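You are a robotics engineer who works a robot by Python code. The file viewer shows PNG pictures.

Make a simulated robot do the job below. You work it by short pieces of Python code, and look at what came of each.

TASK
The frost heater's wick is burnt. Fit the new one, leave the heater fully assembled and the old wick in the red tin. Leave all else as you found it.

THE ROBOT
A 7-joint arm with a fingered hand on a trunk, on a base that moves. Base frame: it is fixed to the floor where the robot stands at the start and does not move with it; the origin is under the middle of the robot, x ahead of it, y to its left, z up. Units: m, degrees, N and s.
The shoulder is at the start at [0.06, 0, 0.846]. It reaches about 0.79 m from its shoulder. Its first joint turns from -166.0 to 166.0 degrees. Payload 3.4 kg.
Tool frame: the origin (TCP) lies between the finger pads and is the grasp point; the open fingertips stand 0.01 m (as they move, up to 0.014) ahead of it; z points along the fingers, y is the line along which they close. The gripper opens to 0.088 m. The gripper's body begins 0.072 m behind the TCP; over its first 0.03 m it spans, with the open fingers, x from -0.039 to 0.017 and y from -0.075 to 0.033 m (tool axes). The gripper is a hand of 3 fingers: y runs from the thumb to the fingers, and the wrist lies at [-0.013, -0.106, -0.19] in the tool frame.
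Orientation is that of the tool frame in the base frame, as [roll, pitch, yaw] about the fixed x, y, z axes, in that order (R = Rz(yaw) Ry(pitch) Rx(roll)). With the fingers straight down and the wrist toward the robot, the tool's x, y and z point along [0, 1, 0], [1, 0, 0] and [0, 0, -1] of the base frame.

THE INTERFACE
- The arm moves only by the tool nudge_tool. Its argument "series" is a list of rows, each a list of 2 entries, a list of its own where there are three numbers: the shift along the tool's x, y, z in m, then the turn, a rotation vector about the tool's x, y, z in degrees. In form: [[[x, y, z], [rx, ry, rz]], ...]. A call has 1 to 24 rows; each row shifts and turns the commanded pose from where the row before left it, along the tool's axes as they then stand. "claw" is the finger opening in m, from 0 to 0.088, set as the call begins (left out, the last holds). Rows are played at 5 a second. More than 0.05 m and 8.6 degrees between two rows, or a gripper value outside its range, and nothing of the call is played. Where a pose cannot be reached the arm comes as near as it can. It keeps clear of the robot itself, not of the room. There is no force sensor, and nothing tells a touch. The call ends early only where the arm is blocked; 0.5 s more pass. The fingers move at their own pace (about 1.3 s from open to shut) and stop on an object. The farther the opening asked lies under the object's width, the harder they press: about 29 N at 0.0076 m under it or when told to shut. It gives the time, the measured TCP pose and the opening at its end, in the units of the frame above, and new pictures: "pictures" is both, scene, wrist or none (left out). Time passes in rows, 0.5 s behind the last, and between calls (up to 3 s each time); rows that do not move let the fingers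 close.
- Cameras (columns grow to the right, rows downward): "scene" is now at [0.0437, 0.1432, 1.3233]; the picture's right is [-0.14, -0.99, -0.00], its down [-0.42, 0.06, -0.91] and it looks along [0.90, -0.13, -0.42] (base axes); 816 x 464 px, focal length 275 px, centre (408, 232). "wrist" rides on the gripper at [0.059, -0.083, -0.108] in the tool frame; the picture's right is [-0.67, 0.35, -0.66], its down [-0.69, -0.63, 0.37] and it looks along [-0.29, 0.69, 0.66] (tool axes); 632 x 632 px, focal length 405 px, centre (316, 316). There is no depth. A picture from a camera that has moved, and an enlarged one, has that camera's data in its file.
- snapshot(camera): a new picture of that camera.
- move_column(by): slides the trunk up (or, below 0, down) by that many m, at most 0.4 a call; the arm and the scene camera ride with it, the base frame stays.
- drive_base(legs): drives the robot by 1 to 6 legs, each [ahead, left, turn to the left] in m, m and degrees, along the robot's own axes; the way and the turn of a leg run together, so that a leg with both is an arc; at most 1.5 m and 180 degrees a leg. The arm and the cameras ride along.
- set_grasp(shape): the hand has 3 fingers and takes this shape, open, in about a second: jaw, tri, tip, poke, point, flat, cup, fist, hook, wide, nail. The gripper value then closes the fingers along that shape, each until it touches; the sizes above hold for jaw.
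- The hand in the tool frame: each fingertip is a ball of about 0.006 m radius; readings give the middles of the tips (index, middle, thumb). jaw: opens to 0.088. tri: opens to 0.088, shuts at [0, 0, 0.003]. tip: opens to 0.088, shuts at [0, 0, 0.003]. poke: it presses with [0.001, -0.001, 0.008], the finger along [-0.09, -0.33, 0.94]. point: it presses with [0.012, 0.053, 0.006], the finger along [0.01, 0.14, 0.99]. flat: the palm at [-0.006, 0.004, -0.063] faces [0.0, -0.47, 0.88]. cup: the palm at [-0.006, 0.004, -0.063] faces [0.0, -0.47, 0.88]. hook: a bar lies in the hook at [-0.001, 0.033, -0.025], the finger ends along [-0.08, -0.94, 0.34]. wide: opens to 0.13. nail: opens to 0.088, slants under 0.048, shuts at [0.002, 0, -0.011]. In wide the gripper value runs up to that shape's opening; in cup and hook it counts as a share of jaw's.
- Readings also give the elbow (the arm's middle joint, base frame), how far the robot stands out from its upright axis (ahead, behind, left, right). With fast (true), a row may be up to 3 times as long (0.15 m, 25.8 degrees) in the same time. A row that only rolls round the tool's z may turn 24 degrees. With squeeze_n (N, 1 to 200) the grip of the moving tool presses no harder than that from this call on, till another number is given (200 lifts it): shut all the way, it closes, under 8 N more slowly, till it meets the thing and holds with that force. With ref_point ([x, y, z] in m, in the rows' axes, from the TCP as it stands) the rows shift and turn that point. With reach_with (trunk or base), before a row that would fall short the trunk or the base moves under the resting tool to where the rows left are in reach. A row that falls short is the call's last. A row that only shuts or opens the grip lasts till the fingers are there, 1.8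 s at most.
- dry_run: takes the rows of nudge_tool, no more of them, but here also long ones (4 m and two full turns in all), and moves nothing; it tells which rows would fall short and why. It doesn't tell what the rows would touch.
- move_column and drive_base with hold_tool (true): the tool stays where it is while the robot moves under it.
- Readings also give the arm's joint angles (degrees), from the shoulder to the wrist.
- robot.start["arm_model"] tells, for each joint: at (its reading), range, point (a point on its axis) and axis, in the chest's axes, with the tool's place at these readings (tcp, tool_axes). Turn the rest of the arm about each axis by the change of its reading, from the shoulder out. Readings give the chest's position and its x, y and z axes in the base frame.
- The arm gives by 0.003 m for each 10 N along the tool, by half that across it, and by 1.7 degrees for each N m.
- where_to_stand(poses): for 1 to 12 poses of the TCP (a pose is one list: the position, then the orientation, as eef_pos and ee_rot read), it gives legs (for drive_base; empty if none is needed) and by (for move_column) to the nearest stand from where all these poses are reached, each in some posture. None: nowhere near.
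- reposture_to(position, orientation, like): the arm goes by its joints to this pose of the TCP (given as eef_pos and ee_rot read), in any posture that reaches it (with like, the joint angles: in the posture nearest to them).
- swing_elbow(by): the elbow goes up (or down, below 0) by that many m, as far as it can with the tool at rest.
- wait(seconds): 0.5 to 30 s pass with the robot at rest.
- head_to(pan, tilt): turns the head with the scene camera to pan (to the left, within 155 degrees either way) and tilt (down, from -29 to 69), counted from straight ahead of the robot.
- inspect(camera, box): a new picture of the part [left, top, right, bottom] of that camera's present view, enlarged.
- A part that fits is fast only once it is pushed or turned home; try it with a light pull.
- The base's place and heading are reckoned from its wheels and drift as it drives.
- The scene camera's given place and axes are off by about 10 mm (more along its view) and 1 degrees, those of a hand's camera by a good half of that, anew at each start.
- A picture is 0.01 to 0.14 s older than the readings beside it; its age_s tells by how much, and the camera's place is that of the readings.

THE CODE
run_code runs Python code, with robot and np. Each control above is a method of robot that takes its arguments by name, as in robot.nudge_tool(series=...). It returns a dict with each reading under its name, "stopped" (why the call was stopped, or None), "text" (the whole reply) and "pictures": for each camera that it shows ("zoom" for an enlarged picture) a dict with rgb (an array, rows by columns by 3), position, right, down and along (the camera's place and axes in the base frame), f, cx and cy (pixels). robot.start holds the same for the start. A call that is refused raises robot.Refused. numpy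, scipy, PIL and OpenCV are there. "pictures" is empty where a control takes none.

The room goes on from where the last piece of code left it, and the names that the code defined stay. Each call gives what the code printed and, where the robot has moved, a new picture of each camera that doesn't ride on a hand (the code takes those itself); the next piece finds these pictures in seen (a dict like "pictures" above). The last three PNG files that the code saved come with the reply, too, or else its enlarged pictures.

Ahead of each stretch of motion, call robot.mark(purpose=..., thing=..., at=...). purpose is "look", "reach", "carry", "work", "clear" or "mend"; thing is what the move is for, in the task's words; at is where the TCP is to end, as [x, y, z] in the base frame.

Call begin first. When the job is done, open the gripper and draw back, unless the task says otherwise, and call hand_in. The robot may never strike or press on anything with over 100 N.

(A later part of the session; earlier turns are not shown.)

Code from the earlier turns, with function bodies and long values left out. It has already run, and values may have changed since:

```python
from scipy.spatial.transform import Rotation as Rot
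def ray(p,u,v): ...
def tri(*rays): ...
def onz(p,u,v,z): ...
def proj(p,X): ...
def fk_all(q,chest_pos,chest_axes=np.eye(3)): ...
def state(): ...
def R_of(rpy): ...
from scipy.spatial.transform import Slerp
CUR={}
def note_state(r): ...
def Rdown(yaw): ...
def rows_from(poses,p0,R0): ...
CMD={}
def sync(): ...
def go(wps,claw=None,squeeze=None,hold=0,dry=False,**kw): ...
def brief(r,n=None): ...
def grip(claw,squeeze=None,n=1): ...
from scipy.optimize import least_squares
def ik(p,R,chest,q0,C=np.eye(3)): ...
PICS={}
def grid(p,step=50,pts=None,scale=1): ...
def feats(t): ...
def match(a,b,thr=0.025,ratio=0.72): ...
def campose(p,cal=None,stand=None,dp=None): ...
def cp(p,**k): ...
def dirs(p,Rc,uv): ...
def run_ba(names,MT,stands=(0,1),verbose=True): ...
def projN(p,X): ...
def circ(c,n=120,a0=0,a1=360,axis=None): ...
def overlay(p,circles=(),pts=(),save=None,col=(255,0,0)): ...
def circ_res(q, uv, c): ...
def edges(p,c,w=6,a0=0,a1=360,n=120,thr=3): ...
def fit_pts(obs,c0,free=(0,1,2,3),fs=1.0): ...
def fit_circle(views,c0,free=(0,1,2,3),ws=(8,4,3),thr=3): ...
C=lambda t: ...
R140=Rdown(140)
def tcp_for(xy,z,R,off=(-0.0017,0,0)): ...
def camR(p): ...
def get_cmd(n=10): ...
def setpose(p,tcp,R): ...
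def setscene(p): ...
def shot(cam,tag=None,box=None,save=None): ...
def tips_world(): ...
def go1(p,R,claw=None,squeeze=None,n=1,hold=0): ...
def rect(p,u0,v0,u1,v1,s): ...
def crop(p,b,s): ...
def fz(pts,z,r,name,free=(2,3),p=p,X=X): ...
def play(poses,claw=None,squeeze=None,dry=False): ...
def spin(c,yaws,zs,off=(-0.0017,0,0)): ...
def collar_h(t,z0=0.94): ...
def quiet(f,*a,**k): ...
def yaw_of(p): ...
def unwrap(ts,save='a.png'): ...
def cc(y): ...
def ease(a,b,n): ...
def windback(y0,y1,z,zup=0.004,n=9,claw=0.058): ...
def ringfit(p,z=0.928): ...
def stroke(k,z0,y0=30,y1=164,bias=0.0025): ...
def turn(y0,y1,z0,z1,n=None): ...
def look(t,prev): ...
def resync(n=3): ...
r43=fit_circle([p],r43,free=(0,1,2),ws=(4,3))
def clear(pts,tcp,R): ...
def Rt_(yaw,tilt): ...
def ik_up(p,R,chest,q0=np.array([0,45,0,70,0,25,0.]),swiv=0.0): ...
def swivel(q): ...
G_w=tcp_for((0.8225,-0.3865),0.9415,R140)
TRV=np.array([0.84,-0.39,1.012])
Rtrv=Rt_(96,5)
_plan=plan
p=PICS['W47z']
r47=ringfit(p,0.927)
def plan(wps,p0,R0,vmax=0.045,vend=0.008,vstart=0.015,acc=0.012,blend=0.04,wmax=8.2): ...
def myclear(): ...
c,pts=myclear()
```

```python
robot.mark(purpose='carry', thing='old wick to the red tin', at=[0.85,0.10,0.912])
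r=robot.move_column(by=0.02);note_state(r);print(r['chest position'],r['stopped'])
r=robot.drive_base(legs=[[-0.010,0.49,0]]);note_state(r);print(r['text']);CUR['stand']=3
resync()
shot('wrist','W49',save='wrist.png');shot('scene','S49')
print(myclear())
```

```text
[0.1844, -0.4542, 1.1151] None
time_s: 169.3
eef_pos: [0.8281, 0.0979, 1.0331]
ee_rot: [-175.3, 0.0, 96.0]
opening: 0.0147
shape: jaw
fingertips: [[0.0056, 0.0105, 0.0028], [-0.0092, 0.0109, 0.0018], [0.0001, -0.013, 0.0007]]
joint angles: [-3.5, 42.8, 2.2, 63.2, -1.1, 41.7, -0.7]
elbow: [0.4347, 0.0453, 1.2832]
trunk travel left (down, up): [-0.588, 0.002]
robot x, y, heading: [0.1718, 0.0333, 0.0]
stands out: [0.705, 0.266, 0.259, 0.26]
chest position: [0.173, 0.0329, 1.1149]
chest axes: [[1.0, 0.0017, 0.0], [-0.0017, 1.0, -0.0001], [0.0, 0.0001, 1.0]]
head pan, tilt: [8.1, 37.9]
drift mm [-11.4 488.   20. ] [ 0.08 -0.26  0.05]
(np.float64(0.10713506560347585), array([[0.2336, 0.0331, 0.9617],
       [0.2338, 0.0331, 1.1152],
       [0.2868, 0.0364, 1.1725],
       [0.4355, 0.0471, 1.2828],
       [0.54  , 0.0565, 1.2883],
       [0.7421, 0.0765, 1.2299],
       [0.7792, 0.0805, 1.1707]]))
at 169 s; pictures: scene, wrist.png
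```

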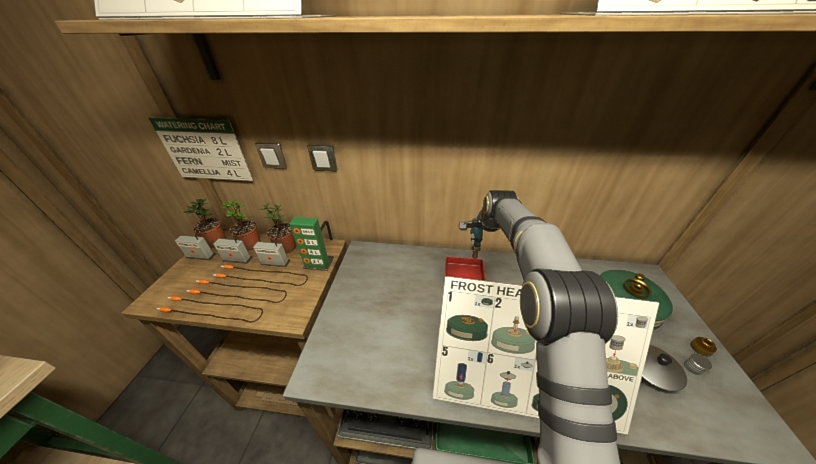

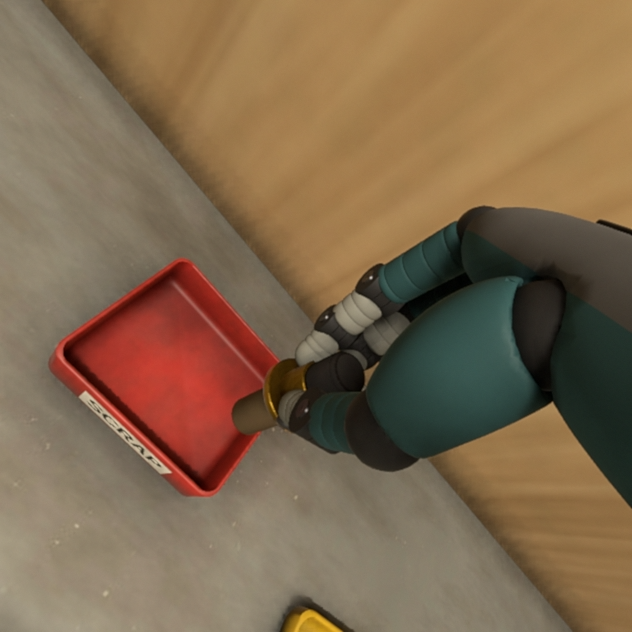

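```python
q=C('W49');cs_=[onz(q,*uv,0.885) for uv in [(53,348),(184,256),(208,496)]];print(cs_,(cs_[1]+cs_[2])/2)
Pt=np.array([0.862,0.112,0.906]);Rtin=Rt_(97,8)
for z in (0.94,0.915,0.906):
    P=np.array([Pt[0],Pt[1],z]);qq,e,pts=ik_up(P,Rtin,np.array([0.173,0.033,1.115]));print(z,e,round(qq[3]),clear(pts,P,Rtin))
go([(Pt+[0,0,0.034],Rtin)],vend=0.008,acc=0.008)
print(myclear()[0])
shot('wrist','W50',save='wrist.png');shot('scene','S50z',box=[420,180,620,330],save='a.png');
```

```text
[array([0.817 , 0.1745, 0.885 ]), array([0.922 , 0.1752, 0.885 ]), array([0.8183, 0.0496, 0.885 ])] [0.8701 0.1124 0.885 ]
0.94 7.066848873609157e-12 44 0.037054635829861564
0.915 2.0553815399152323e-13 44 0.021033497503708892
0.906 3.0580307760262856e-13 44 0.015199057336174257
rows 7 t=171.3 pos [0.8622 0.1111 0.9402] rot [-172.1, 0.2, 96.9] err mm [ 0.2 -0.9  0.2] deg [-0.19 -0.12 -0.1 ] open 0.0142 q [-5.1, 63.4, 1.9, 43.7, -1.7, 43.8, -0.6] elbow [0.4795, 0.0544, 1.2026] chest [0.1731, 0.0332, 1.1149]
0.036227017055864015
at 171 s; pictures: scene, wrist.png, a.png
```

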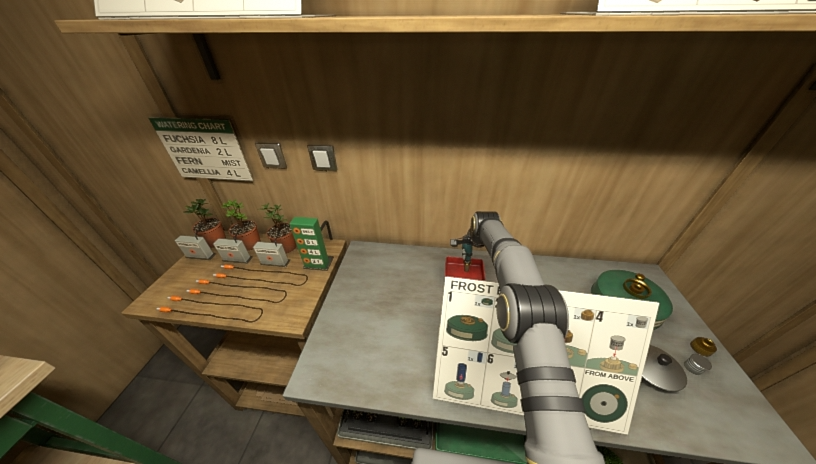

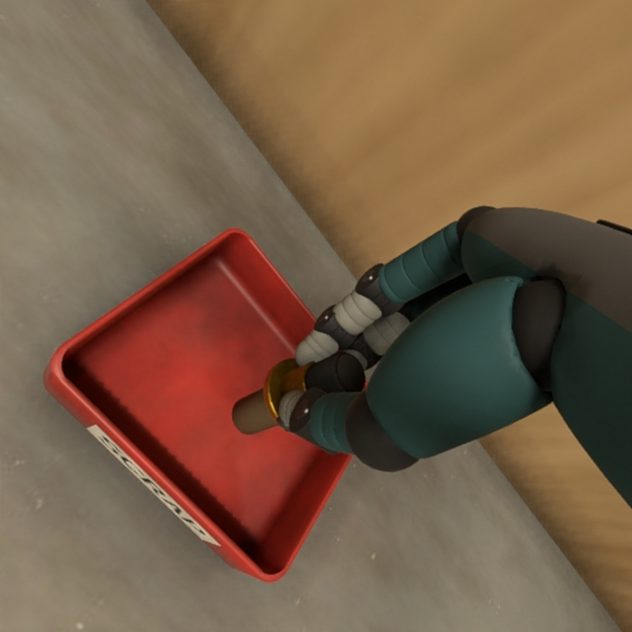

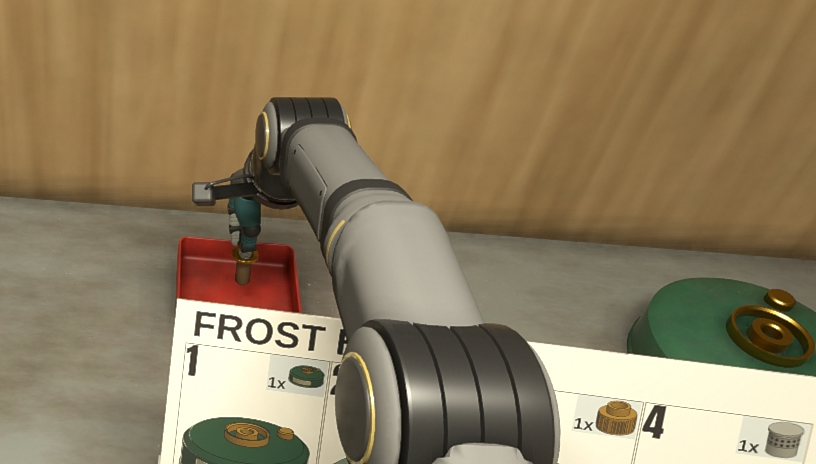

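```python
Pt=np.array([0.849,0.110,0.907]);Rtin=Rt_(97,7)
qq,e,pts=ik_up(Pt,Rtin,np.array([0.173,0.033,1.115]));print(clear(pts,Pt,Rtin))
go([(Pt,Rtin)],vstart=0.01,vend=0.005,acc=0.004)
print(myclear()[0])
robot.mark(purpose='clear', thing='old wick in the red tin', at=[0.82,0.10,1.01])
grip(0.04,n=1)
shot('wrist','W51',save='a.png')
go([(Pt+[0,0,0.05],Rtin),((0.815,0.09,1.01),Rt_(115,0))],vstart=0.015,vend=0.02,blend=0.02)
print(myclear()[0])
shot('wrist','W52',save='wrist.png');
```

```text
0.02237042187718946
rows 5 t=172.7 pos [0.8489 0.1102 0.9088] rot [-172.7, 0.1, 97.0] err mm [-0.1  0.2  1.8] deg [-0.14  0.29 -0.  ] open 0.0143 q [-4.8, 61.1, 1.9, 54.0, -1.7, 35.2, -0.5] elbow [0.4744, 0.0538, 1.2098] chest [0.1731, 0.0332, 1.1149]
0.02289418224171933
rows 1 t=174.1 pos [0.8489 0.1099 0.9084] rot [-172.7, 0.1, 97.0] err mm [-0.1 -0.1  1.4] deg [-0.14  0.29 -0.  ] open 0.039 q [-4.8, 61.1, 1.9, 54.0, -1.7, 35.2, -0.6] elbow [0.4744, 0.0538, 1.2098] chest [0.1731, 0.0332, 1.1149]
[[0.0042, 0.0255, 0.0025], [-0.01, 0.026, 0.0032], [0.0003, -0.0269, 0.0021]]
rows 7 t=176.0 pos [0.8137 0.0894 1.0107] rot [-179.9, 0.0, 115.0] err mm [-1.3 -0.6  0.7] deg [-0.04  0.09 -0.  ] open 0.0391 q [12.7, 41.0, 19.5, 74.0, 5.2, 33.0, -30.1] elbow [0.4254, 0.0018, 1.2908] chest [0.1729, 0.033, 1.1149]
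0.077894185360421
at 176 s; pictures: scene, a.png, wrist.png
```

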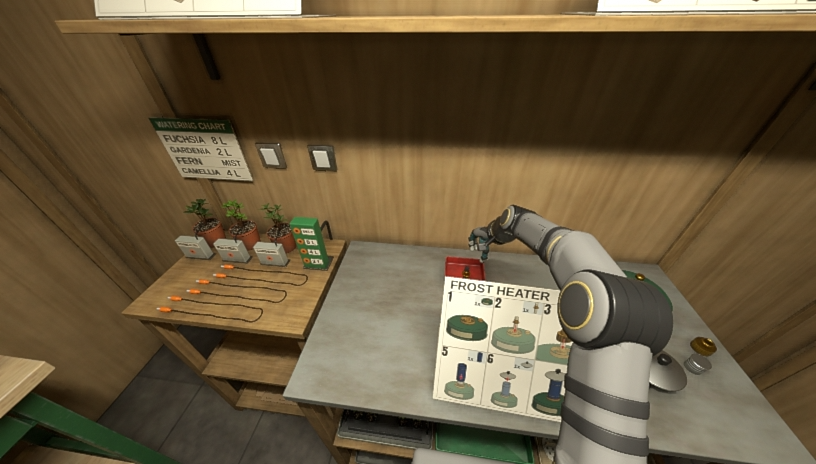

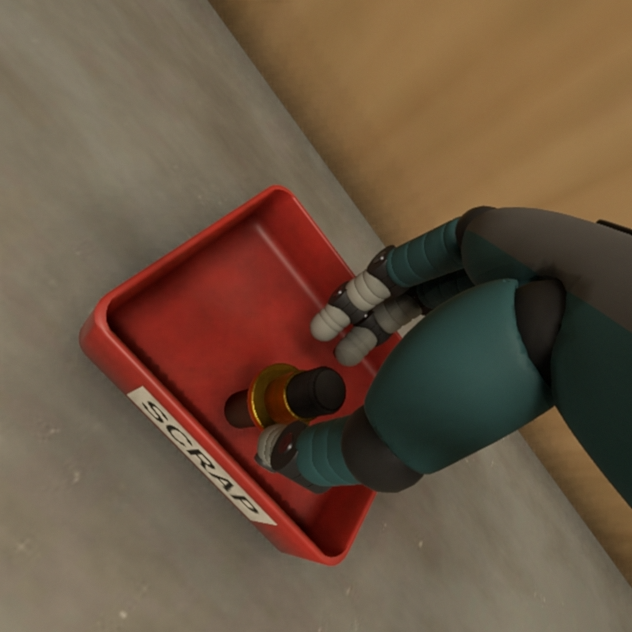

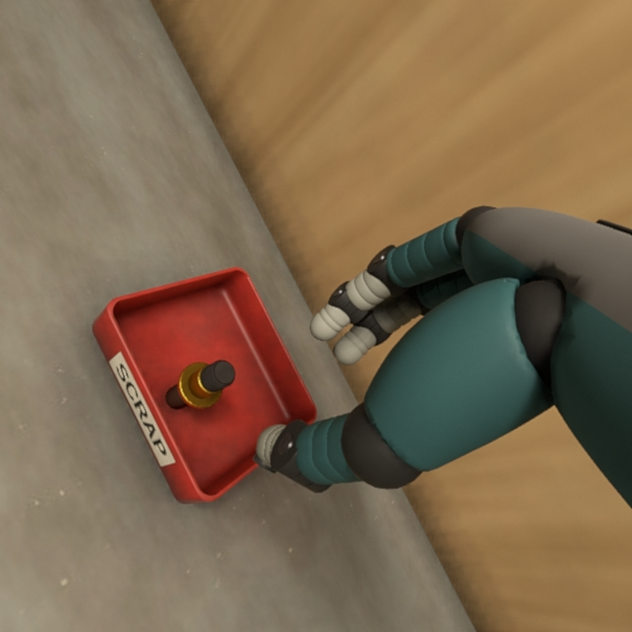

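```python
W_old,e=tri(ray(C('W52'),222.5,373),ray(C('W51'),328,388));print(W_old,e,onz(C('W52'),222.5,373,0.917))
W_old=onz(C('W52'),222.5,373,0.917)
Rp=Rt_(122,6);u=Rdown(122)[:,1];print(u)
def tcp_tip(tip,R): return np.array(tip)-R@np.array([-0.003,0.026,0.003])
P1=tcp_tip([*(W_old[:2]-0.026*u[:2]),0.911],Rp);P2=P1+0.034*u
for P in (P1,P2):
    o=[]
    for sw in (0,15,30):
        qq,e,pts=ik_up(P,Rp,np.array([0.173,0.033,1.115]),swiv=sw);o.append(round(clear(pts,P,Rp),3))
    print(P,o,'thumb',P+Rp@np.array([0,-0.027,0.003]))
```

```text
[0.8442 0.1089 0.917 ] [9.279207968953622e-05, 9.279207968951698e-05] [0.8443 0.1089 0.917 ]
[0.848  0.5299 0.    ]
[0.799  0.0841 0.9167] [np.float64(0.029), np.float64(0.028), np.float64(0.022)] thumb [0.776  0.0697 0.9165]
[0.8279 0.1022 0.9167] [np.float64(0.031), np.float64(0.029), np.float64(0.023)] thumb [0.8048 0.0878 0.9165]
at 176 s; pictures: none, as the robot has not moved
```

```python
robot.mark(purpose='work', thing='old wick in the red tin (lay it down)', at=P2.tolist())
ps=plan([(P1+[0,0,0.03],Rp),(P1,Rp)],CMD['p'],CMD['R'],vend=0.008,acc=0.01,blend=0.015)
ps+=[(P1+(P2-P1)*k/5,Rp) for k in range(1,6)]
ps+=plan([(P2+[-0.004,0,0.04],Rp),((0.81,0.095,1.015),Rdown(130))],P2,Rp,vstart=0.012,vend=0.02,blend=0.02)
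play(ps)
print(myclear()[0])
shot('wrist','W53',save='wrist.png');
```

```text
rows 17 t=179.9 pos [0.8094 0.0962 1.0141] rot [-180.0, 0.2, 130.2] err mm [-0.6  1.2 -0.9] deg [-0.15 -0.13  0.2 ] open 0.0391 q [18.6, 45.6, 28.1, 68.4, 7.0, 41.3, -47.3] elbow [0.4303, -0.0223, 1.2751] chest [0.1729, 0.033, 1.1149]
[[0.0042, 0.0255, 0.0025], [-0.0104, 0.0259, 0.0042], [-0.0001, -0.0277, 0.0037]]
0.07259651513046342
at 180 s; pictures: scene, wrist.png
```

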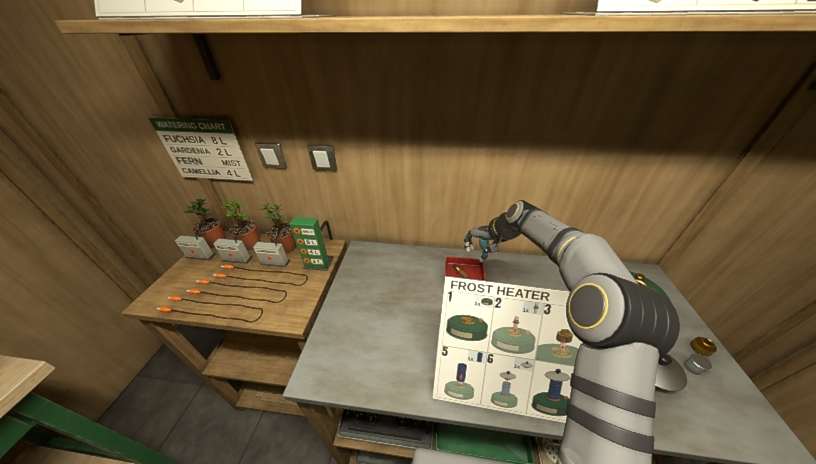

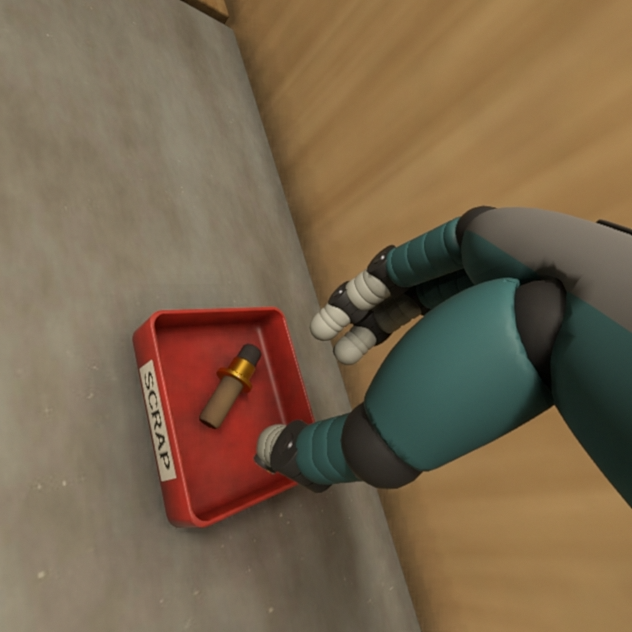

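```python
robot.mark(purpose='reach', thing='new wick', at=[0.758,-0.119,0.90])
r=robot.drive_base(legs=[[0.010,-0.488,0]]);note_state(r);print(r['text']);CUR['stand']=4
resync()
p=shot('wrist','W54',save='wrist.png');s=shot('scene','S54z',box=[440,240,510,300]);shot('scene','S54')
r54=fit_circle([p],[0.8222,-0.386,0.927,0.0333],free=(0,1,2),ws=(10,5,3));overlay(p,[r54],save='wrist.png')
r54s=fit_circle([(s,50,300)],[0.8216,-0.3856,0.927,0.0333],free=(0,1),ws=(14,6,3));overlay(s,[r54s],save='a.png');
```

```text
time_s: 182.9
eef_pos: [0.8178, -0.4027, 1.0139]
ee_rot: [-180.0, 0.1, 129.4]
opening: 0.0391
shape: jaw
fingertips: [[0.0042, 0.0255, 0.0025], [-0.0104, 0.0259, 0.0042], [-0.0001, -0.0277, 0.0037]]
joint angles: [18.6, 45.7, 28.1, 68.3, 7.0, 41.4, -47.3]
elbow: [0.4434, -0.5155, 1.2753]
trunk travel left (down, up): [-0.588, 0.002]
robot x, y, heading: [0.1795, -0.4594, -0.6]
stands out: [0.69, 0.266, 0.263, 0.263]
chest position: [0.1804, -0.4591, 1.1154]
chest axes: [[1.0, -0.0096, -0.0001], [0.0096, 1.0, -0.0009], [0.0001, 0.0009, 1.0]]
head pan, tilt: [8.1, 37.9]
drift mm [   8.1 -497.4   -0.9] [-0.02 -0.04 -0.53]
circle [ 0.8227 -0.3877  0.9217  0.0333] med px 0.48 103
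circle [ 0.8226 -0.3875  0.927   0.0333] med px 0.78 94
at 183 s; pictures: scene, wrist.png, a.png
```

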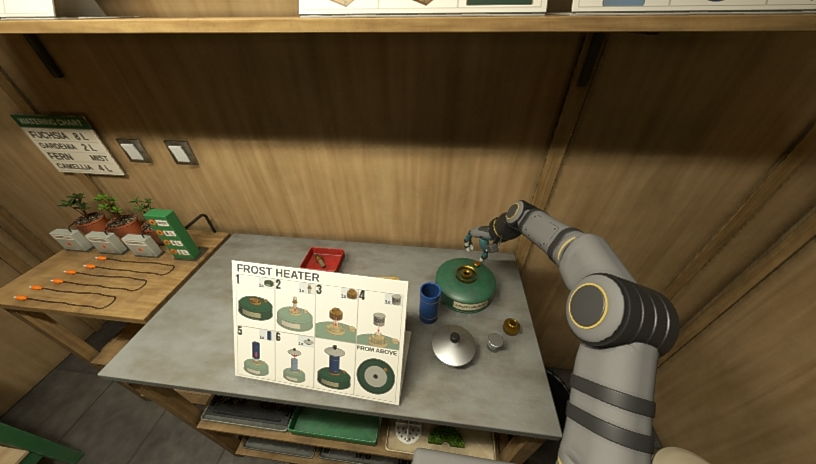

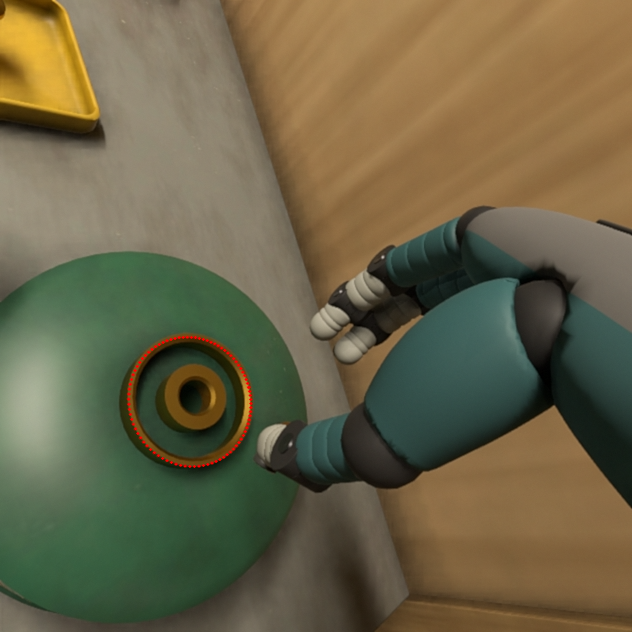

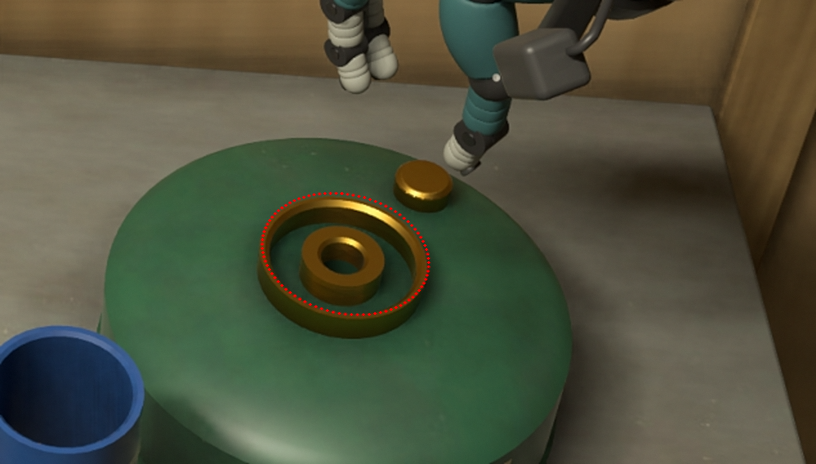

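```python
w=shot('wrist','W54z',box=[110,320,270,480])
rw,e,n=fit_pts([(PICS['W54'],[(125,398),(135,360),(160,339),(186,333),(225,348),(252,398),(238,443),(190,468),(150,452)])],[0.822,-0.387,0.927,0.0333],free=(0,1),fs=2)
rw=fit_circle([w],rw,free=(0,1,2),ws=(4,3));nw=fit_circle([w],[*rw[:3],0.0165],free=(0,1,2),ws=(4,3));overlay(w,[rw,nw],save='a.png')
print('brace foot',onz(C('W15'),50,178,0.853),onz(C('W8'),250,123,0.853))
NW=np.array([0.758,-0.1205]);R160=Rdown(160)
chest=np.array(CUR['r']['chest position']);Cx=CUR['r']['chest axes']
ps=plan([((0.775,-0.17,0.99),Rdown(156)),((*NW,0.955),R160),((*NW,0.90),R160)],CMD['p'],CMD['R'])
for P,R in ps:
    o=[]
    for sw in (10,25,40):
        qq,e,pts=ik_up(P,R,chest,swiv=sw);o.append(round(clear(pts,P,R),3))
    print(P,round(e,1),round(qq[3]),o)
play(ps,dry=True)
```

```text
circle [ 0.8192 -0.3873  0.9263  0.0333] med px 0.68 40
circle [ 0.8208 -0.3873  0.9267  0.0165] med px 0.12 120
brace foot [ 0.6358 -0.1496  0.853 ] [ 0.6364 -0.148   0.853 ]
[ 0.8155 -0.388   1.0126] 0.0 69 [np.float64(0.176), np.float64(0.176), np.float64(0.176)]
[ 0.8111 -0.3648  1.0102] 0.0 69 [np.float64(0.158), np.float64(0.158), np.float64(0.158)]
[ 0.8051 -0.332   1.0068] 0.0 69 [np.float64(0.135), np.float64(0.135), np.float64(0.135)]
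[ 0.7971 -0.2893  1.0024] 0.0 68 [np.float64(0.106), np.float64(0.106), np.float64(0.106)]
[ 0.7891 -0.2461  0.9979] 0.0 65 [np.float64(0.081), np.float64(0.081), np.float64(0.081)]
[ 0.7811 -0.2029  0.9934] 0.0 60 [np.float64(0.065), np.float64(0.065), np.float64(0.065)]
[ 0.7719 -0.1622  0.9829] 0.0 54 [np.float64(0.06), np.float64(0.06), np.float64(0.06)]
[ 0.7624 -0.1332  0.9631] 0.0 52 [np.float64(0.061), np.float64(0.061), np.float64(0.061)]
[ 0.7585 -0.1218  0.9424] 0.0 51 [np.float64(0.044), np.float64(0.049), np.float64(0.054)]
[ 0.758  -0.1205  0.9253] 0.0 51 [np.float64(0.035), np.float64(0.042), np.float64(0.047)]
[ 0.758  -0.1205  0.9157] 0.0 51 [np.float64(0.031), np.float64(0.039), np.float64(0.045)]
[ 0.758  -0.1205  0.9079] 0.0 51 [np.float64(0.028), np.float64(0.036), np.float64(0.044)]
[ 0.758  -0.1205  0.9   ] 0.0 50 [np.float64(0.026), np.float64(0.035), np.float64(0.042)]
every row is in reach
fingertips at the last pose, as now bent (base frame): [[0.762, -0.096, 0.897], [0.777, -0.1, 0.896], [0.749, -0.146, 0.897]]
at 183 s; pictures: scene, a.png
```

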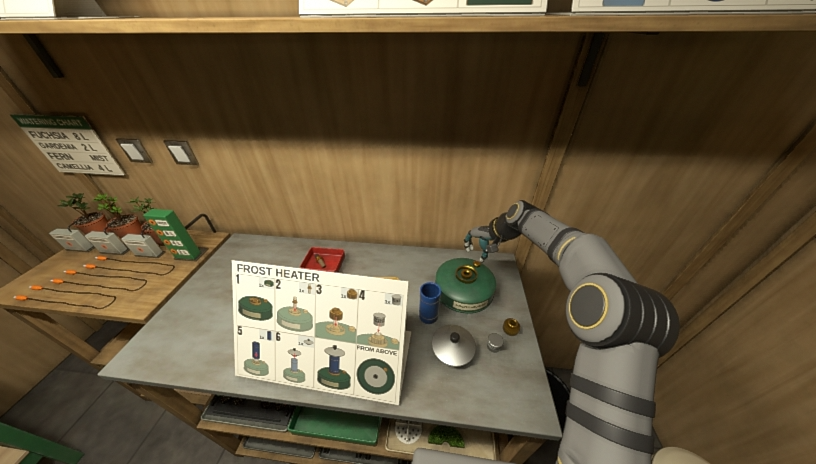

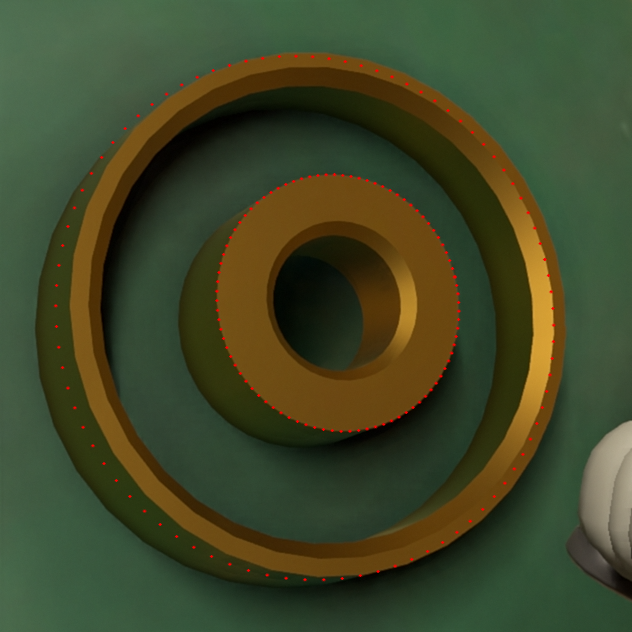

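```python
HC=np.array([0.8212,-0.3873])
G_n=tcp_for(NW,0.901,R160)
go([((0.775,-0.17,0.99),Rdown(156)),(G_n+[0,0,0.058],R160),(G_n+[0,0,0.033],R160)],claw=0.043,vend=0.008,blend=0.03)
print(myclear()[0])
shot('wrist','W55',save='wrist.png');p=shot('wrist','W55z',box=[170,310,370,510],save='a.png')
```

```text
rows 12 t=186.6 pos [ 0.7578 -0.1202  0.9358] rot [179.8, 0.1, 159.9] err mm [ 1.4 -0.3  1.8] deg [ 0.15 -0.16 -0.1 ] open 0.0418 q [-11.7, 64.7, 31.6, 51.5, -0.6, 41.8, -50.2] elbow [0.4809, -0.3936, 1.2018] chest [0.1805, -0.4589, 1.1154]
0.0467327987137267
at 187 s; pictures: scene, wrist.png, a.png
```

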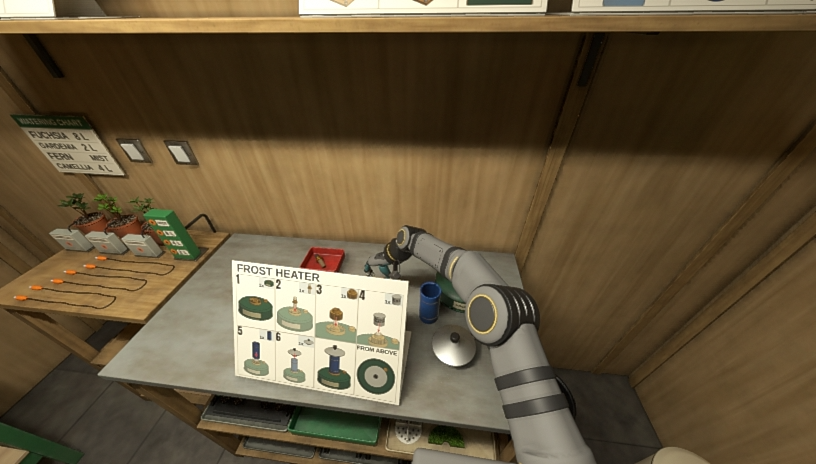

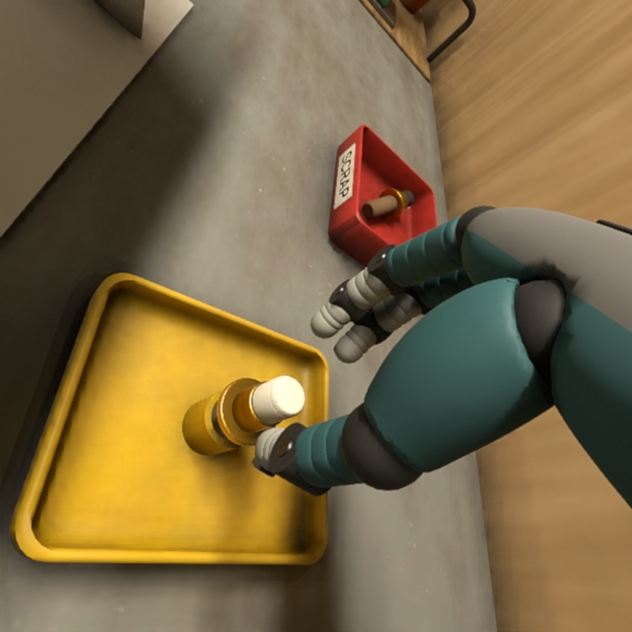

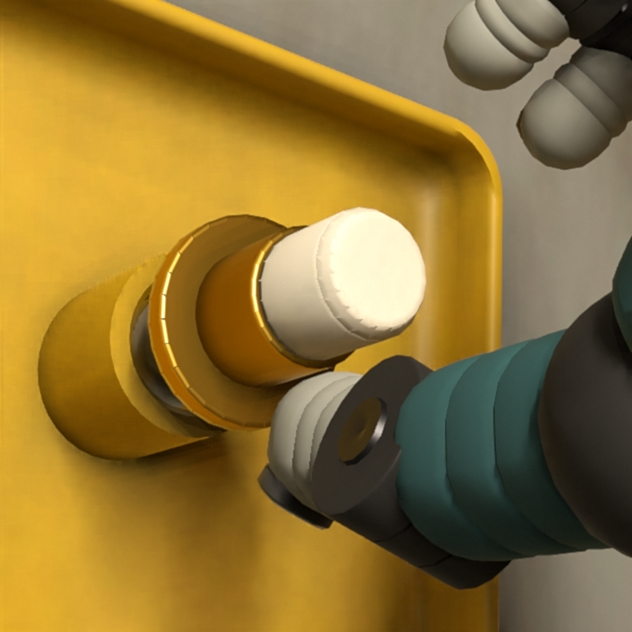

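```python
def wick_circ(x,h,r):
    Rm=Rot.from_rotvec([x[3],x[4],0]).as_matrix();c=np.array(x[:3])+Rm@np.array([0,0,h]);return [c[0],c[1],c[2],r,x[3],x[4]]
WD=dict(fl=(0.003,0.0135),sf=(0.003,0.009),st=(0.016,0.009),tip=(0.0288,0.008),stem=(-0.033,0.0078))
obs55=dict(fl=[(163,310),(170,272),(192,240),(222,220),(245,215),(170,355),(195,395),(235,422),(258,427)],sf=[(197,310),(202,285),(203,340),(222,370),(250,386)],st=[(252,285),(262,250),(285,230),(258,318),(285,355),(320,369)],tip=[(316,270),(325,232),(345,212),(322,300),(345,330),(375,342)])
def fit_wick(views,x0,free=(0,1,2,3,4),prior=None):
    x0=np.array(x0,float);free=list(free)
    def f(v):
        x=x0.copy();x[free]=v;o=[]
        for p,obs in views:
            q=cp(p)
            for k,uv in obs.items(): o.append(circ_res(q,np.array(uv,float),wick_circ(x,*WD[k])))
        if prior is not None: o.append((x-x0)/np.array(prior))
        return np.concatenate(o)
    s=least_squares(f,x0[free],x_scale=0.001,loss='soft_l1',f_scale=1.5);x=x0.copy();x[free]=s.x
    print('wick',x[:3],'tilt deg',np.round(np.degrees(x[3:]),2),'rms px',round(float(np.sqrt(np.mean(s.fun**2))),2));return x
def show_wick(p,x,save,extra=()): overlay(p,[wick_circ(x,*v) for v in WD.values()]+list(extra),save=save)
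obs43=dict(fl=[(204,290),(215,240),(250,205),(285,199),(218,345),(255,380),(300,389)],sf=[(236,290),(243,255),(250,330),(290,351)],st=[(285,265),(295,228),(320,213),(293,300),(320,325)],tip=[(343,250),(352,215),(375,199),(352,290),(390,315)])
x43=fit_wick([(PICS['W43z'],obs43)],[*r43[:3],0,0],free=(0,1,3,4));print(r43)
x55=fit_wick([(PICS['W55z'],obs55)],[*NW,0.886,0,0],free=(0,1,2))
x55t=fit_wick([(PICS['W55z'],obs55)],x55,free=(0,1,3,4))
show_wick(PICS['W55z'],x55,'a.png');show_wick(PICS['W43z'],x43,'b.png')
print(onz(cp(PICS['W55z']),377,273,0.916))
```

```text
wick [ 0.8226 -0.3857  0.9267] tilt deg [ 2.02 -0.8 ] rms px 2.74
[ 0.8229 -0.387   0.9267  0.0333]
wick [ 0.7576 -0.1212  0.8886] tilt deg [0. 0.] rms px 2.16
wick [ 0.7578 -0.1208  0.8886] tilt deg [ 1.2  -0.76] rms px 1.8
[ 0.759  -0.1204  0.916 ]
at 187 s; pictures: a.png, b.png
```

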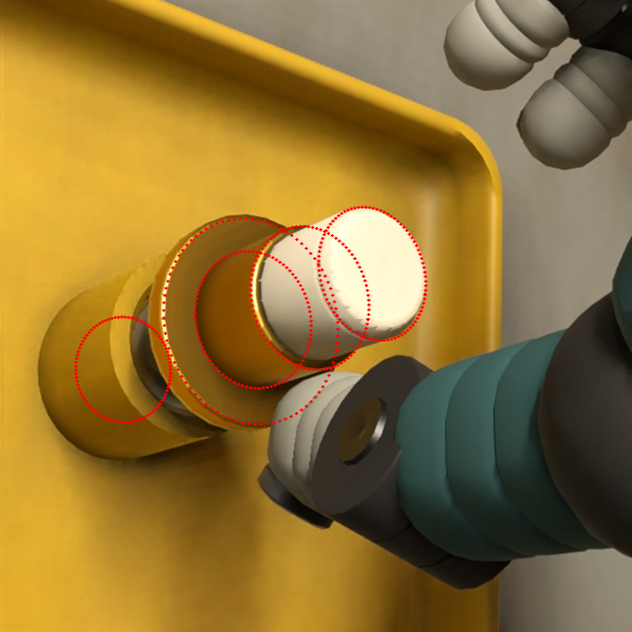

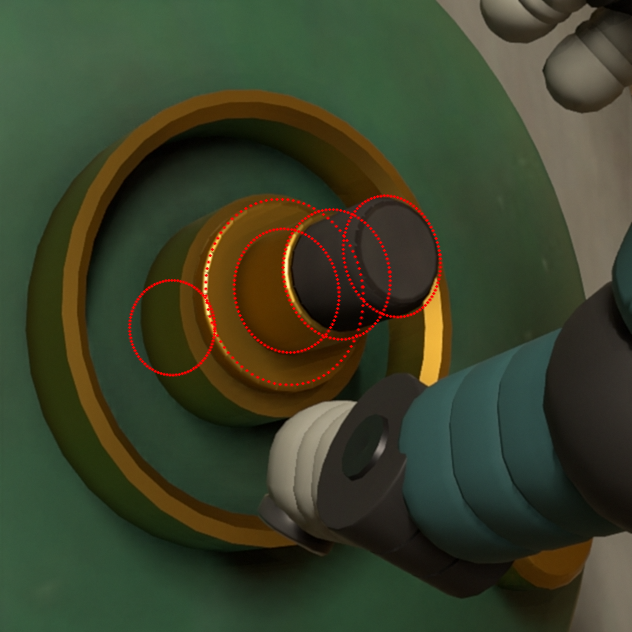

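```python
G_n=tcp_for((0.7583,-0.1208),0.9015,R160)
go([(G_n,R160)],vstart=0.01,vend=0.005,acc=0.005)
print(myclear()[0])
shot('wrist','W56z',box=[170,290,390,510],save='a.png')
grip(0.006,squeeze=18,n=1)
shot('wrist','W57z',box=[170,290,390,510],save='b.png')
```

```text
rows 5 t=187.9 pos [ 0.7578 -0.1196  0.9018] rot [179.9, 0.0, 159.9] err mm [1.1 0.6 0.3] deg [ 0.09 -0.03 -0.1 ] open 0.0418 q [-11.8, 68.2, 31.6, 51.3, -0.7, 38.9, -51.9] elbow [0.4856, -0.3938, 1.1869] chest [0.1806, -0.4588, 1.1154]
0.037720278658859165
rows 1 t=189.2 pos [ 0.758  -0.1196  0.9019] rot [179.8, 0.1, 159.9] err mm [1.3 0.6 0.4] deg [ 0.15 -0.16 -0.1 ] open 0.014 q [-11.8, 68.2, 31.6, 51.3, -0.7, 38.9, -51.9] elbow [0.4856, -0.3938, 1.1869] chest [0.1806, -0.4588, 1.1154]
[[0.0048, 0.0102, 0.0024], [-0.0091, 0.0138, 0.004], [0.0001, -0.0125, 0.0016]]
at 189 s; pictures: scene, a.png, b.png
```

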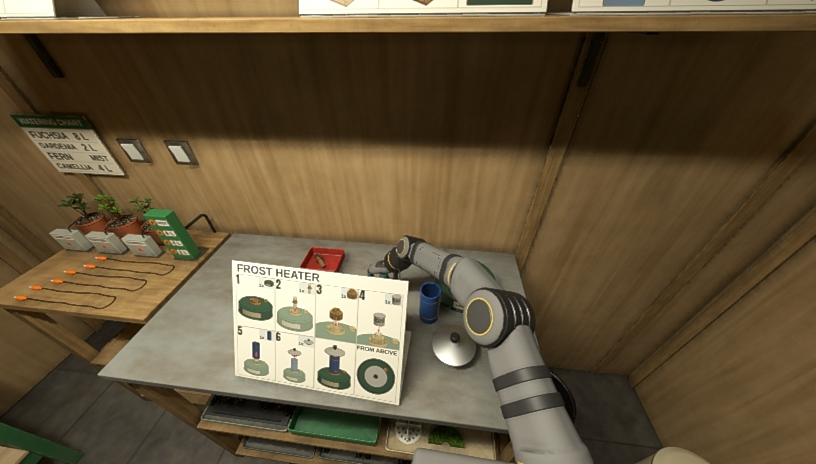

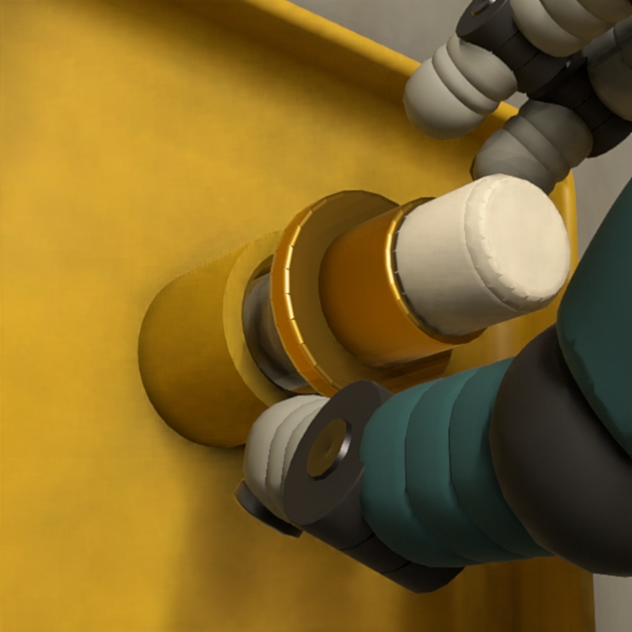

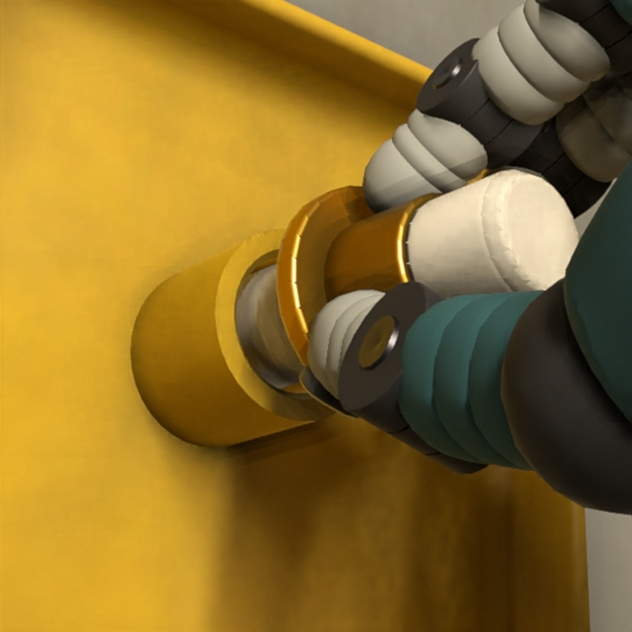

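```python
robot.mark(purpose='carry', thing='new wick', at=tcp_for(HC,0.9415,R140).tolist())
go([(G_n+[0,0,0.042],R160)],vstart=0.005,acc=0.003,vend=0.012)
print(CUR['r']['fingertips'])
shot('wrist','W58',save='wrist.png');shot('wrist','W58z',box=[200,300,390,490],save='a.png')
```

```text
rows 5 t=190.7 pos [ 0.7578 -0.1198  0.9434] rot [179.8, 0.1, 159.9] err mm [ 1.1  0.4 -0.1] deg [ 0.15 -0.16 -0.1 ] open 0.014 q [-11.7, 63.6, 31.6, 51.6, -0.5, 42.6, -49.7] elbow [0.4787, -0.3926, 1.2067] chest [0.1805, -0.4588, 1.1154]
[[0.0048, 0.0102, 0.0024], [-0.0091, 0.0138, 0.004], [0.0001, -0.0125, 0.0016]]
at 191 s; pictures: scene, wrist.png, a.png
```

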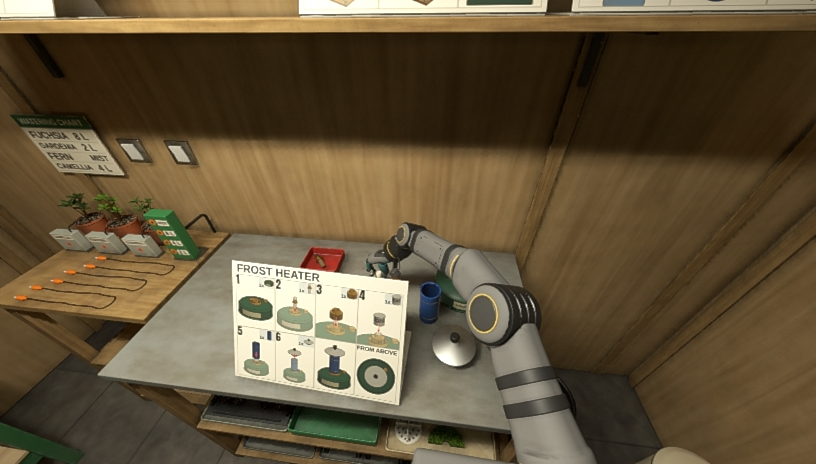

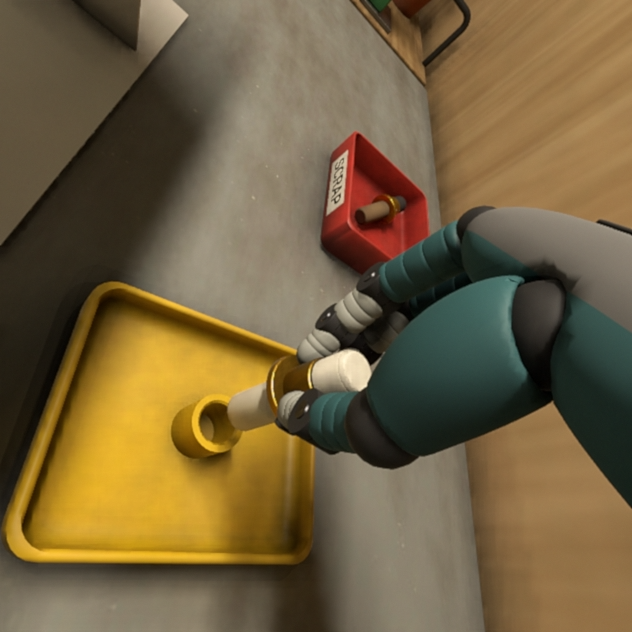

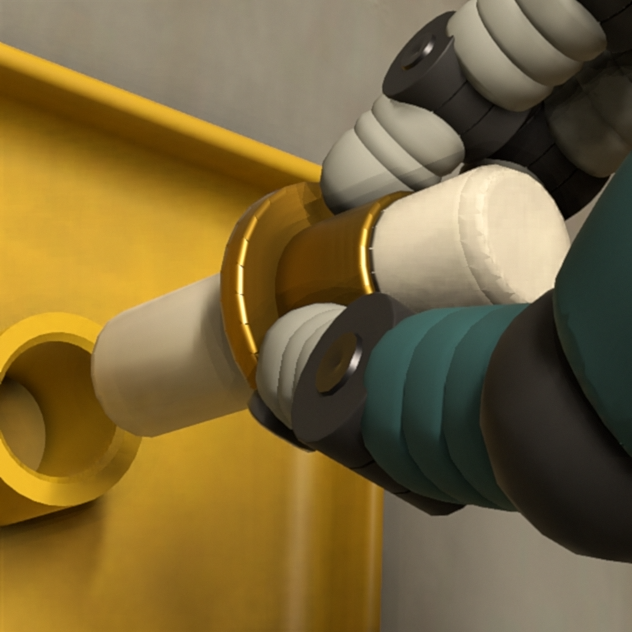

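```python
G_w2=tcp_for(HC,0.9415,R140)
go([(G_n+[0.004,-0.004,0.10],R160),(G_w2+[0,0,0.085],R140),(G_w2+[0,0,0.05],R140)],vstart=0.02,vend=0.008,blend=0.03,acc=0.008)
print(CUR['r']['fingertips'],myclear()[0])
p=shot('wrist','W59z',box=[170,300,390,520],save='a.png');s=shot('scene','S59z',box=[445,240,493,282],save='b.png')
```

```text
rows 13 t=193.7 pos [ 0.8188 -0.3867  0.9917] rot [179.9, 0.2, 140.0] err mm [-1.1 -0.5  0.2] deg [-0.05 -0.22  0.  ] open 0.0133 q [18.2, 52.2, 31.0, 62.6, 6.8, 46.1, -57.4] elbow [0.4573, -0.5152, 1.2501] chest [0.1806, -0.4594, 1.1154]
[[0.0045, 0.0094, 0.0027], [-0.0091, 0.0138, 0.004], [0.0001, -0.0125, 0.0016]] 0.19218223784879465
at 194 s; pictures: scene, a.png, b.png
```

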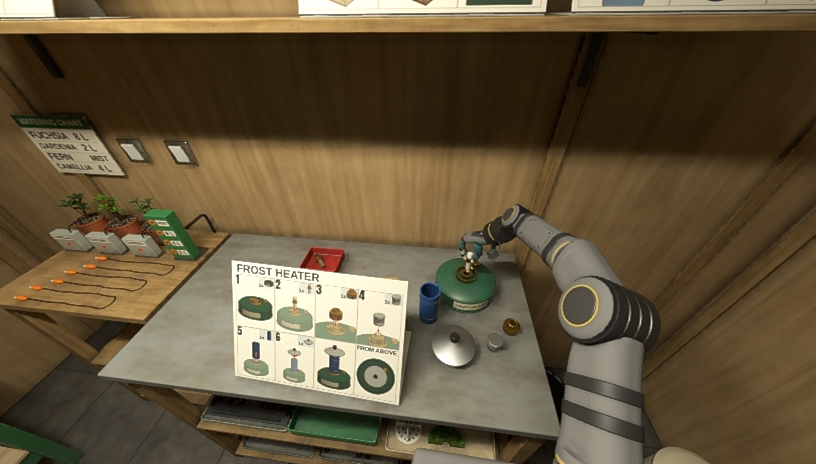

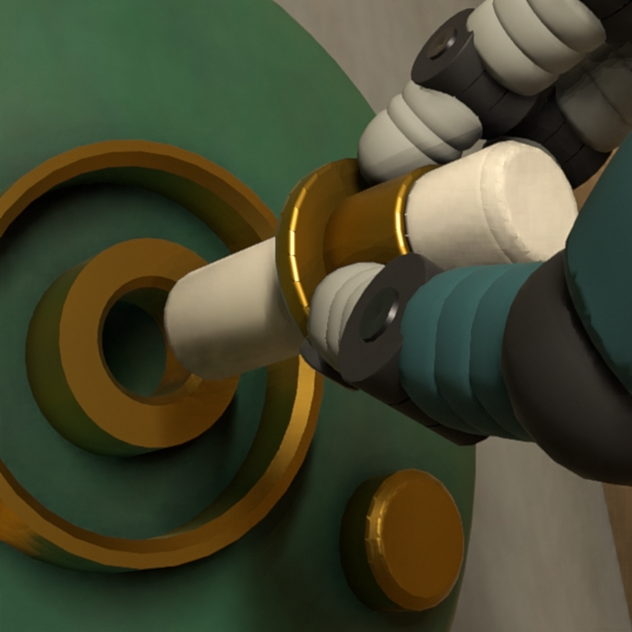

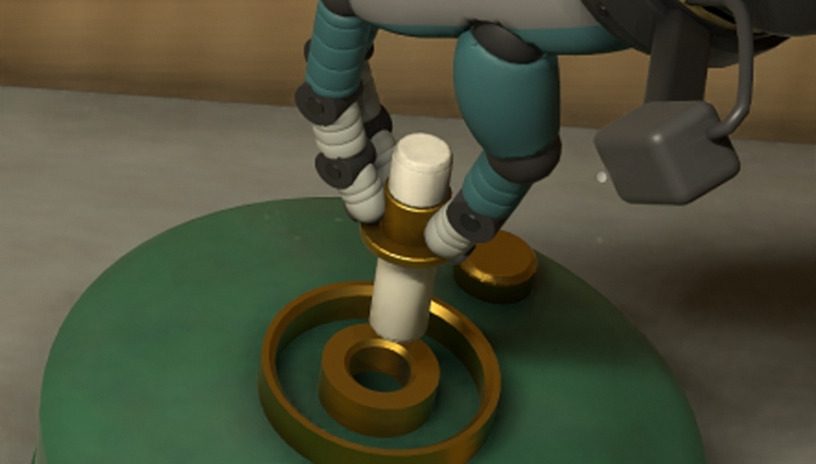

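```python
def shifted(p,d):
    q=dict(p);q['position']=np.array(p['position'])+np.array(d);return q
p=PICS['W59z'];s=PICS['S59z']
nw,e,n=fit_pts([(p,[(60,340),(70,285),(105,250),(150,238),(190,250),(72,390),(110,433),(160,447),(205,433),(235,395)])],[*HC,0.927,0.0165],free=(0,1,2),fs=2)
nw=fit_circle([p],nw,free=(0,1,2),ws=(4,3))
ns,e,n=fit_pts([(s,[(321,365),(335,335),(360,323),(345,397),(380,407),(420,398),(440,370)])],[*HC,nw[2],0.0165],free=(0,1),fs=2)
ns=fit_circle([s],ns,free=(0,1),ws=(4,3),thr=1)
s2=shifted(s,nw[:3]-ns[:3])
def sil_res(q,uv,x,r):
    ax=Rot.from_rotvec([x[3],x[4],0]).as_matrix()[:,2];o=[]
    for u in uv:
        O,d=ray(q,*u);n=np.cross(d,ax);n/=np.linalg.norm(n);dist=abs((np.array(x[:3])-O)@n);o.append((dist-r)*q['f']/np.linalg.norm(np.array(x[:3])-O))
    return np.array(o)
# dims: Rf,h1,Rs,h2,Rw,h3(tip shoulder),h4(top),hs(stem end)
def wres(p,obs,x,D):
    q=cp(p);Rf,h1,Rs,h2,Rw,h3,h4,hs=D
    cs=dict(fb=(0,Rf),sf=(h1,Rs),st=(h2,Rw),tip=(h3,Rw),top=(h4,Rw-0.0012),stem=(-hs,Rw-0.001));o=[]
    for k,uv in obs.items():
        uv=np.array(uv,float)
        o.append(sil_res(q,uv,x,Rw) if k=='sil' else circ_res(q,uv,wick_circ(x,*cs[k])))
    return np.concatenate(o),[wick_circ(x,*v) for v in cs.values()]
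O56=dict(fb=[(271,280),(277,245),(295,213),(278,325),(297,368),(320,393)],sf=[(320,280),(326,255),(328,315),(350,348),(375,364)],st=[(397,255),(403,225),(418,205),(405,290),(428,322),(455,335)],tip=[(465,230),(470,195),(474,268),(500,300),(525,311)],top=[(520,178),(548,200),(568,240),(560,285)],sil=[(440,195),(475,180),(480,328),(510,317)])
O59=dict(fb=[(274,250),(280,215),(296,185),(280,290),(295,325)],sf=[(323,245),(329,215),(327,270)],st=[(408,215),(414,185),(411,245)],tip=[(479,185),(486,153),(487,220),(505,252)],top=[(535,145),(562,170),(577,205)],stem=[(164,320),(168,295),(172,350),(192,372)],sil=[(200,268),(230,256),(260,244),(235,374),(265,365),(290,357),(440,168),(470,155)])
S59=dict(fb=[(360,230),(372,252),(395,263),(420,266)],st=[(392,197),(405,206),(420,208),(440,203)],top=[(420,133),(440,137),(403,137)],stem=[(380,335),(398,341),(418,338)],sil=[(376,268),(373,290),(370,315),(434,272),(431,295),(429,320),(391,160),(389,185),(452,160),(450,185)])
O47=dict(fb=[(298,260),(303,228),(318,200),(304,298),(322,335)],sf=[(341,258),(346,235)],st=[(410,225),(415,200),(414,255)],tip=[(472,205),(478,175),(480,238),(500,262)],top=[(525,163),(552,188),(565,228)],stem=[(215,325),(219,303),(222,355),(242,376)],sil=[(250,280),(280,266),(290,374),(320,362),(440,181),(470,167)])
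S47=dict(fb=[(357,215),(370,233),(392,241)],top=[(398,147),(410,149),(386,150)],stem=[(372,285),(386,289),(400,286)],sil=[(368,245),(365,270),(409,250),(406,272),(377,170),(376,185),(420,170),(419,185)])
s47=PICS['S47z'];n47w=quiet(fit_circle,[PICS['W47z']],[*r47[:3],0.0165],free=(0,1,2),ws=(6,3));n47s=quiet(fit_circle,[s47],n47w,free=(0,1),ws=(5,3),thr=1);s47=shifted(s47,n47w[:3]-n47s[:3]);print(n47w,n47s)
D0=np.array([0.014,0.003,0.009,0.016,0.0078,0.0285,0.030,0.033])
def F(v):
    D=v[:8];a,b,c=v[8:13],v[13:18],v[18:23]
    return np.concatenate([wres(PICS['W56z'],O56,a,D)[0],wres(p,O59,b,D)[0],wres(s2,S59,b,D)[0]*1.3,wres(PICS['W47z'],O47,c,D)[0],wres(s47,S47,c,D)[0]*1.8,(D-D0)/0.001,a[3:]/0.02,[(a[2]-0.887)/0.001],c[3:]/0.04])
v0=np.r_[D0,[0.7583,-0.1208,0.887,0,0],[*HC,0.977,0,0],[0.8225,-0.3865,0.977,0,0]]
sol=least_squares(F,v0,x_scale=0.001,loss='soft_l1',f_scale=1.5);v=sol.x;D=v[:8];print('dims',D*1000,'rms',np.sqrt(np.mean(sol.fun**2)))
for nme,x in (('holder',v[8:13]),('new',v[13:18]),('old',v[18:23])): print(nme,x[:3],np.degrees(x[3:]),'stem end',np.array(wick_circ(x,-D[7],0)[:3]))
xw=v[13:18];print('neck',nw)
overlay(p,wres(p,O59,xw,D)[1]+[nw],save='a.png');overlay(s2,wres(s2,S59,xw,D)[1]+[nw],save='b.png');overlay(PICS['W56z'],wres(PICS['W56z'],O56,v[8:13],D)[1],save='c.png');
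```

```text
circle [ 0.8216 -0.3863  0.926   0.0165] med px 0.03 96
circle [ 0.8216 -0.3869  0.926   0.0165] med px 0.02 109
[ 0.8236 -0.3866  0.9272  0.0165] [ 0.8211 -0.3857  0.9272  0.0165]
dims [13.9566  3.2653  9.0139 16.2616  7.9191 27.7041 29.7442 32.918 ] rms 1.1769416579774927
holder [ 0.7579 -0.1217  0.8894] [0.0228 0.4488] stem end [ 0.7577 -0.1217  0.8565]
new [ 0.82   -0.3879  0.9799] [-0.8296  4.9364] stem end [ 0.8171 -0.3883  0.9472]
old [ 0.8228 -0.3872  0.9772] [-2.4654  0.7464] stem end [ 0.8224 -0.3886  0.9443]
neck [ 0.8216 -0.3863  0.926   0.0165]
at 194 s; pictures: a.png, b.png, c.png
```

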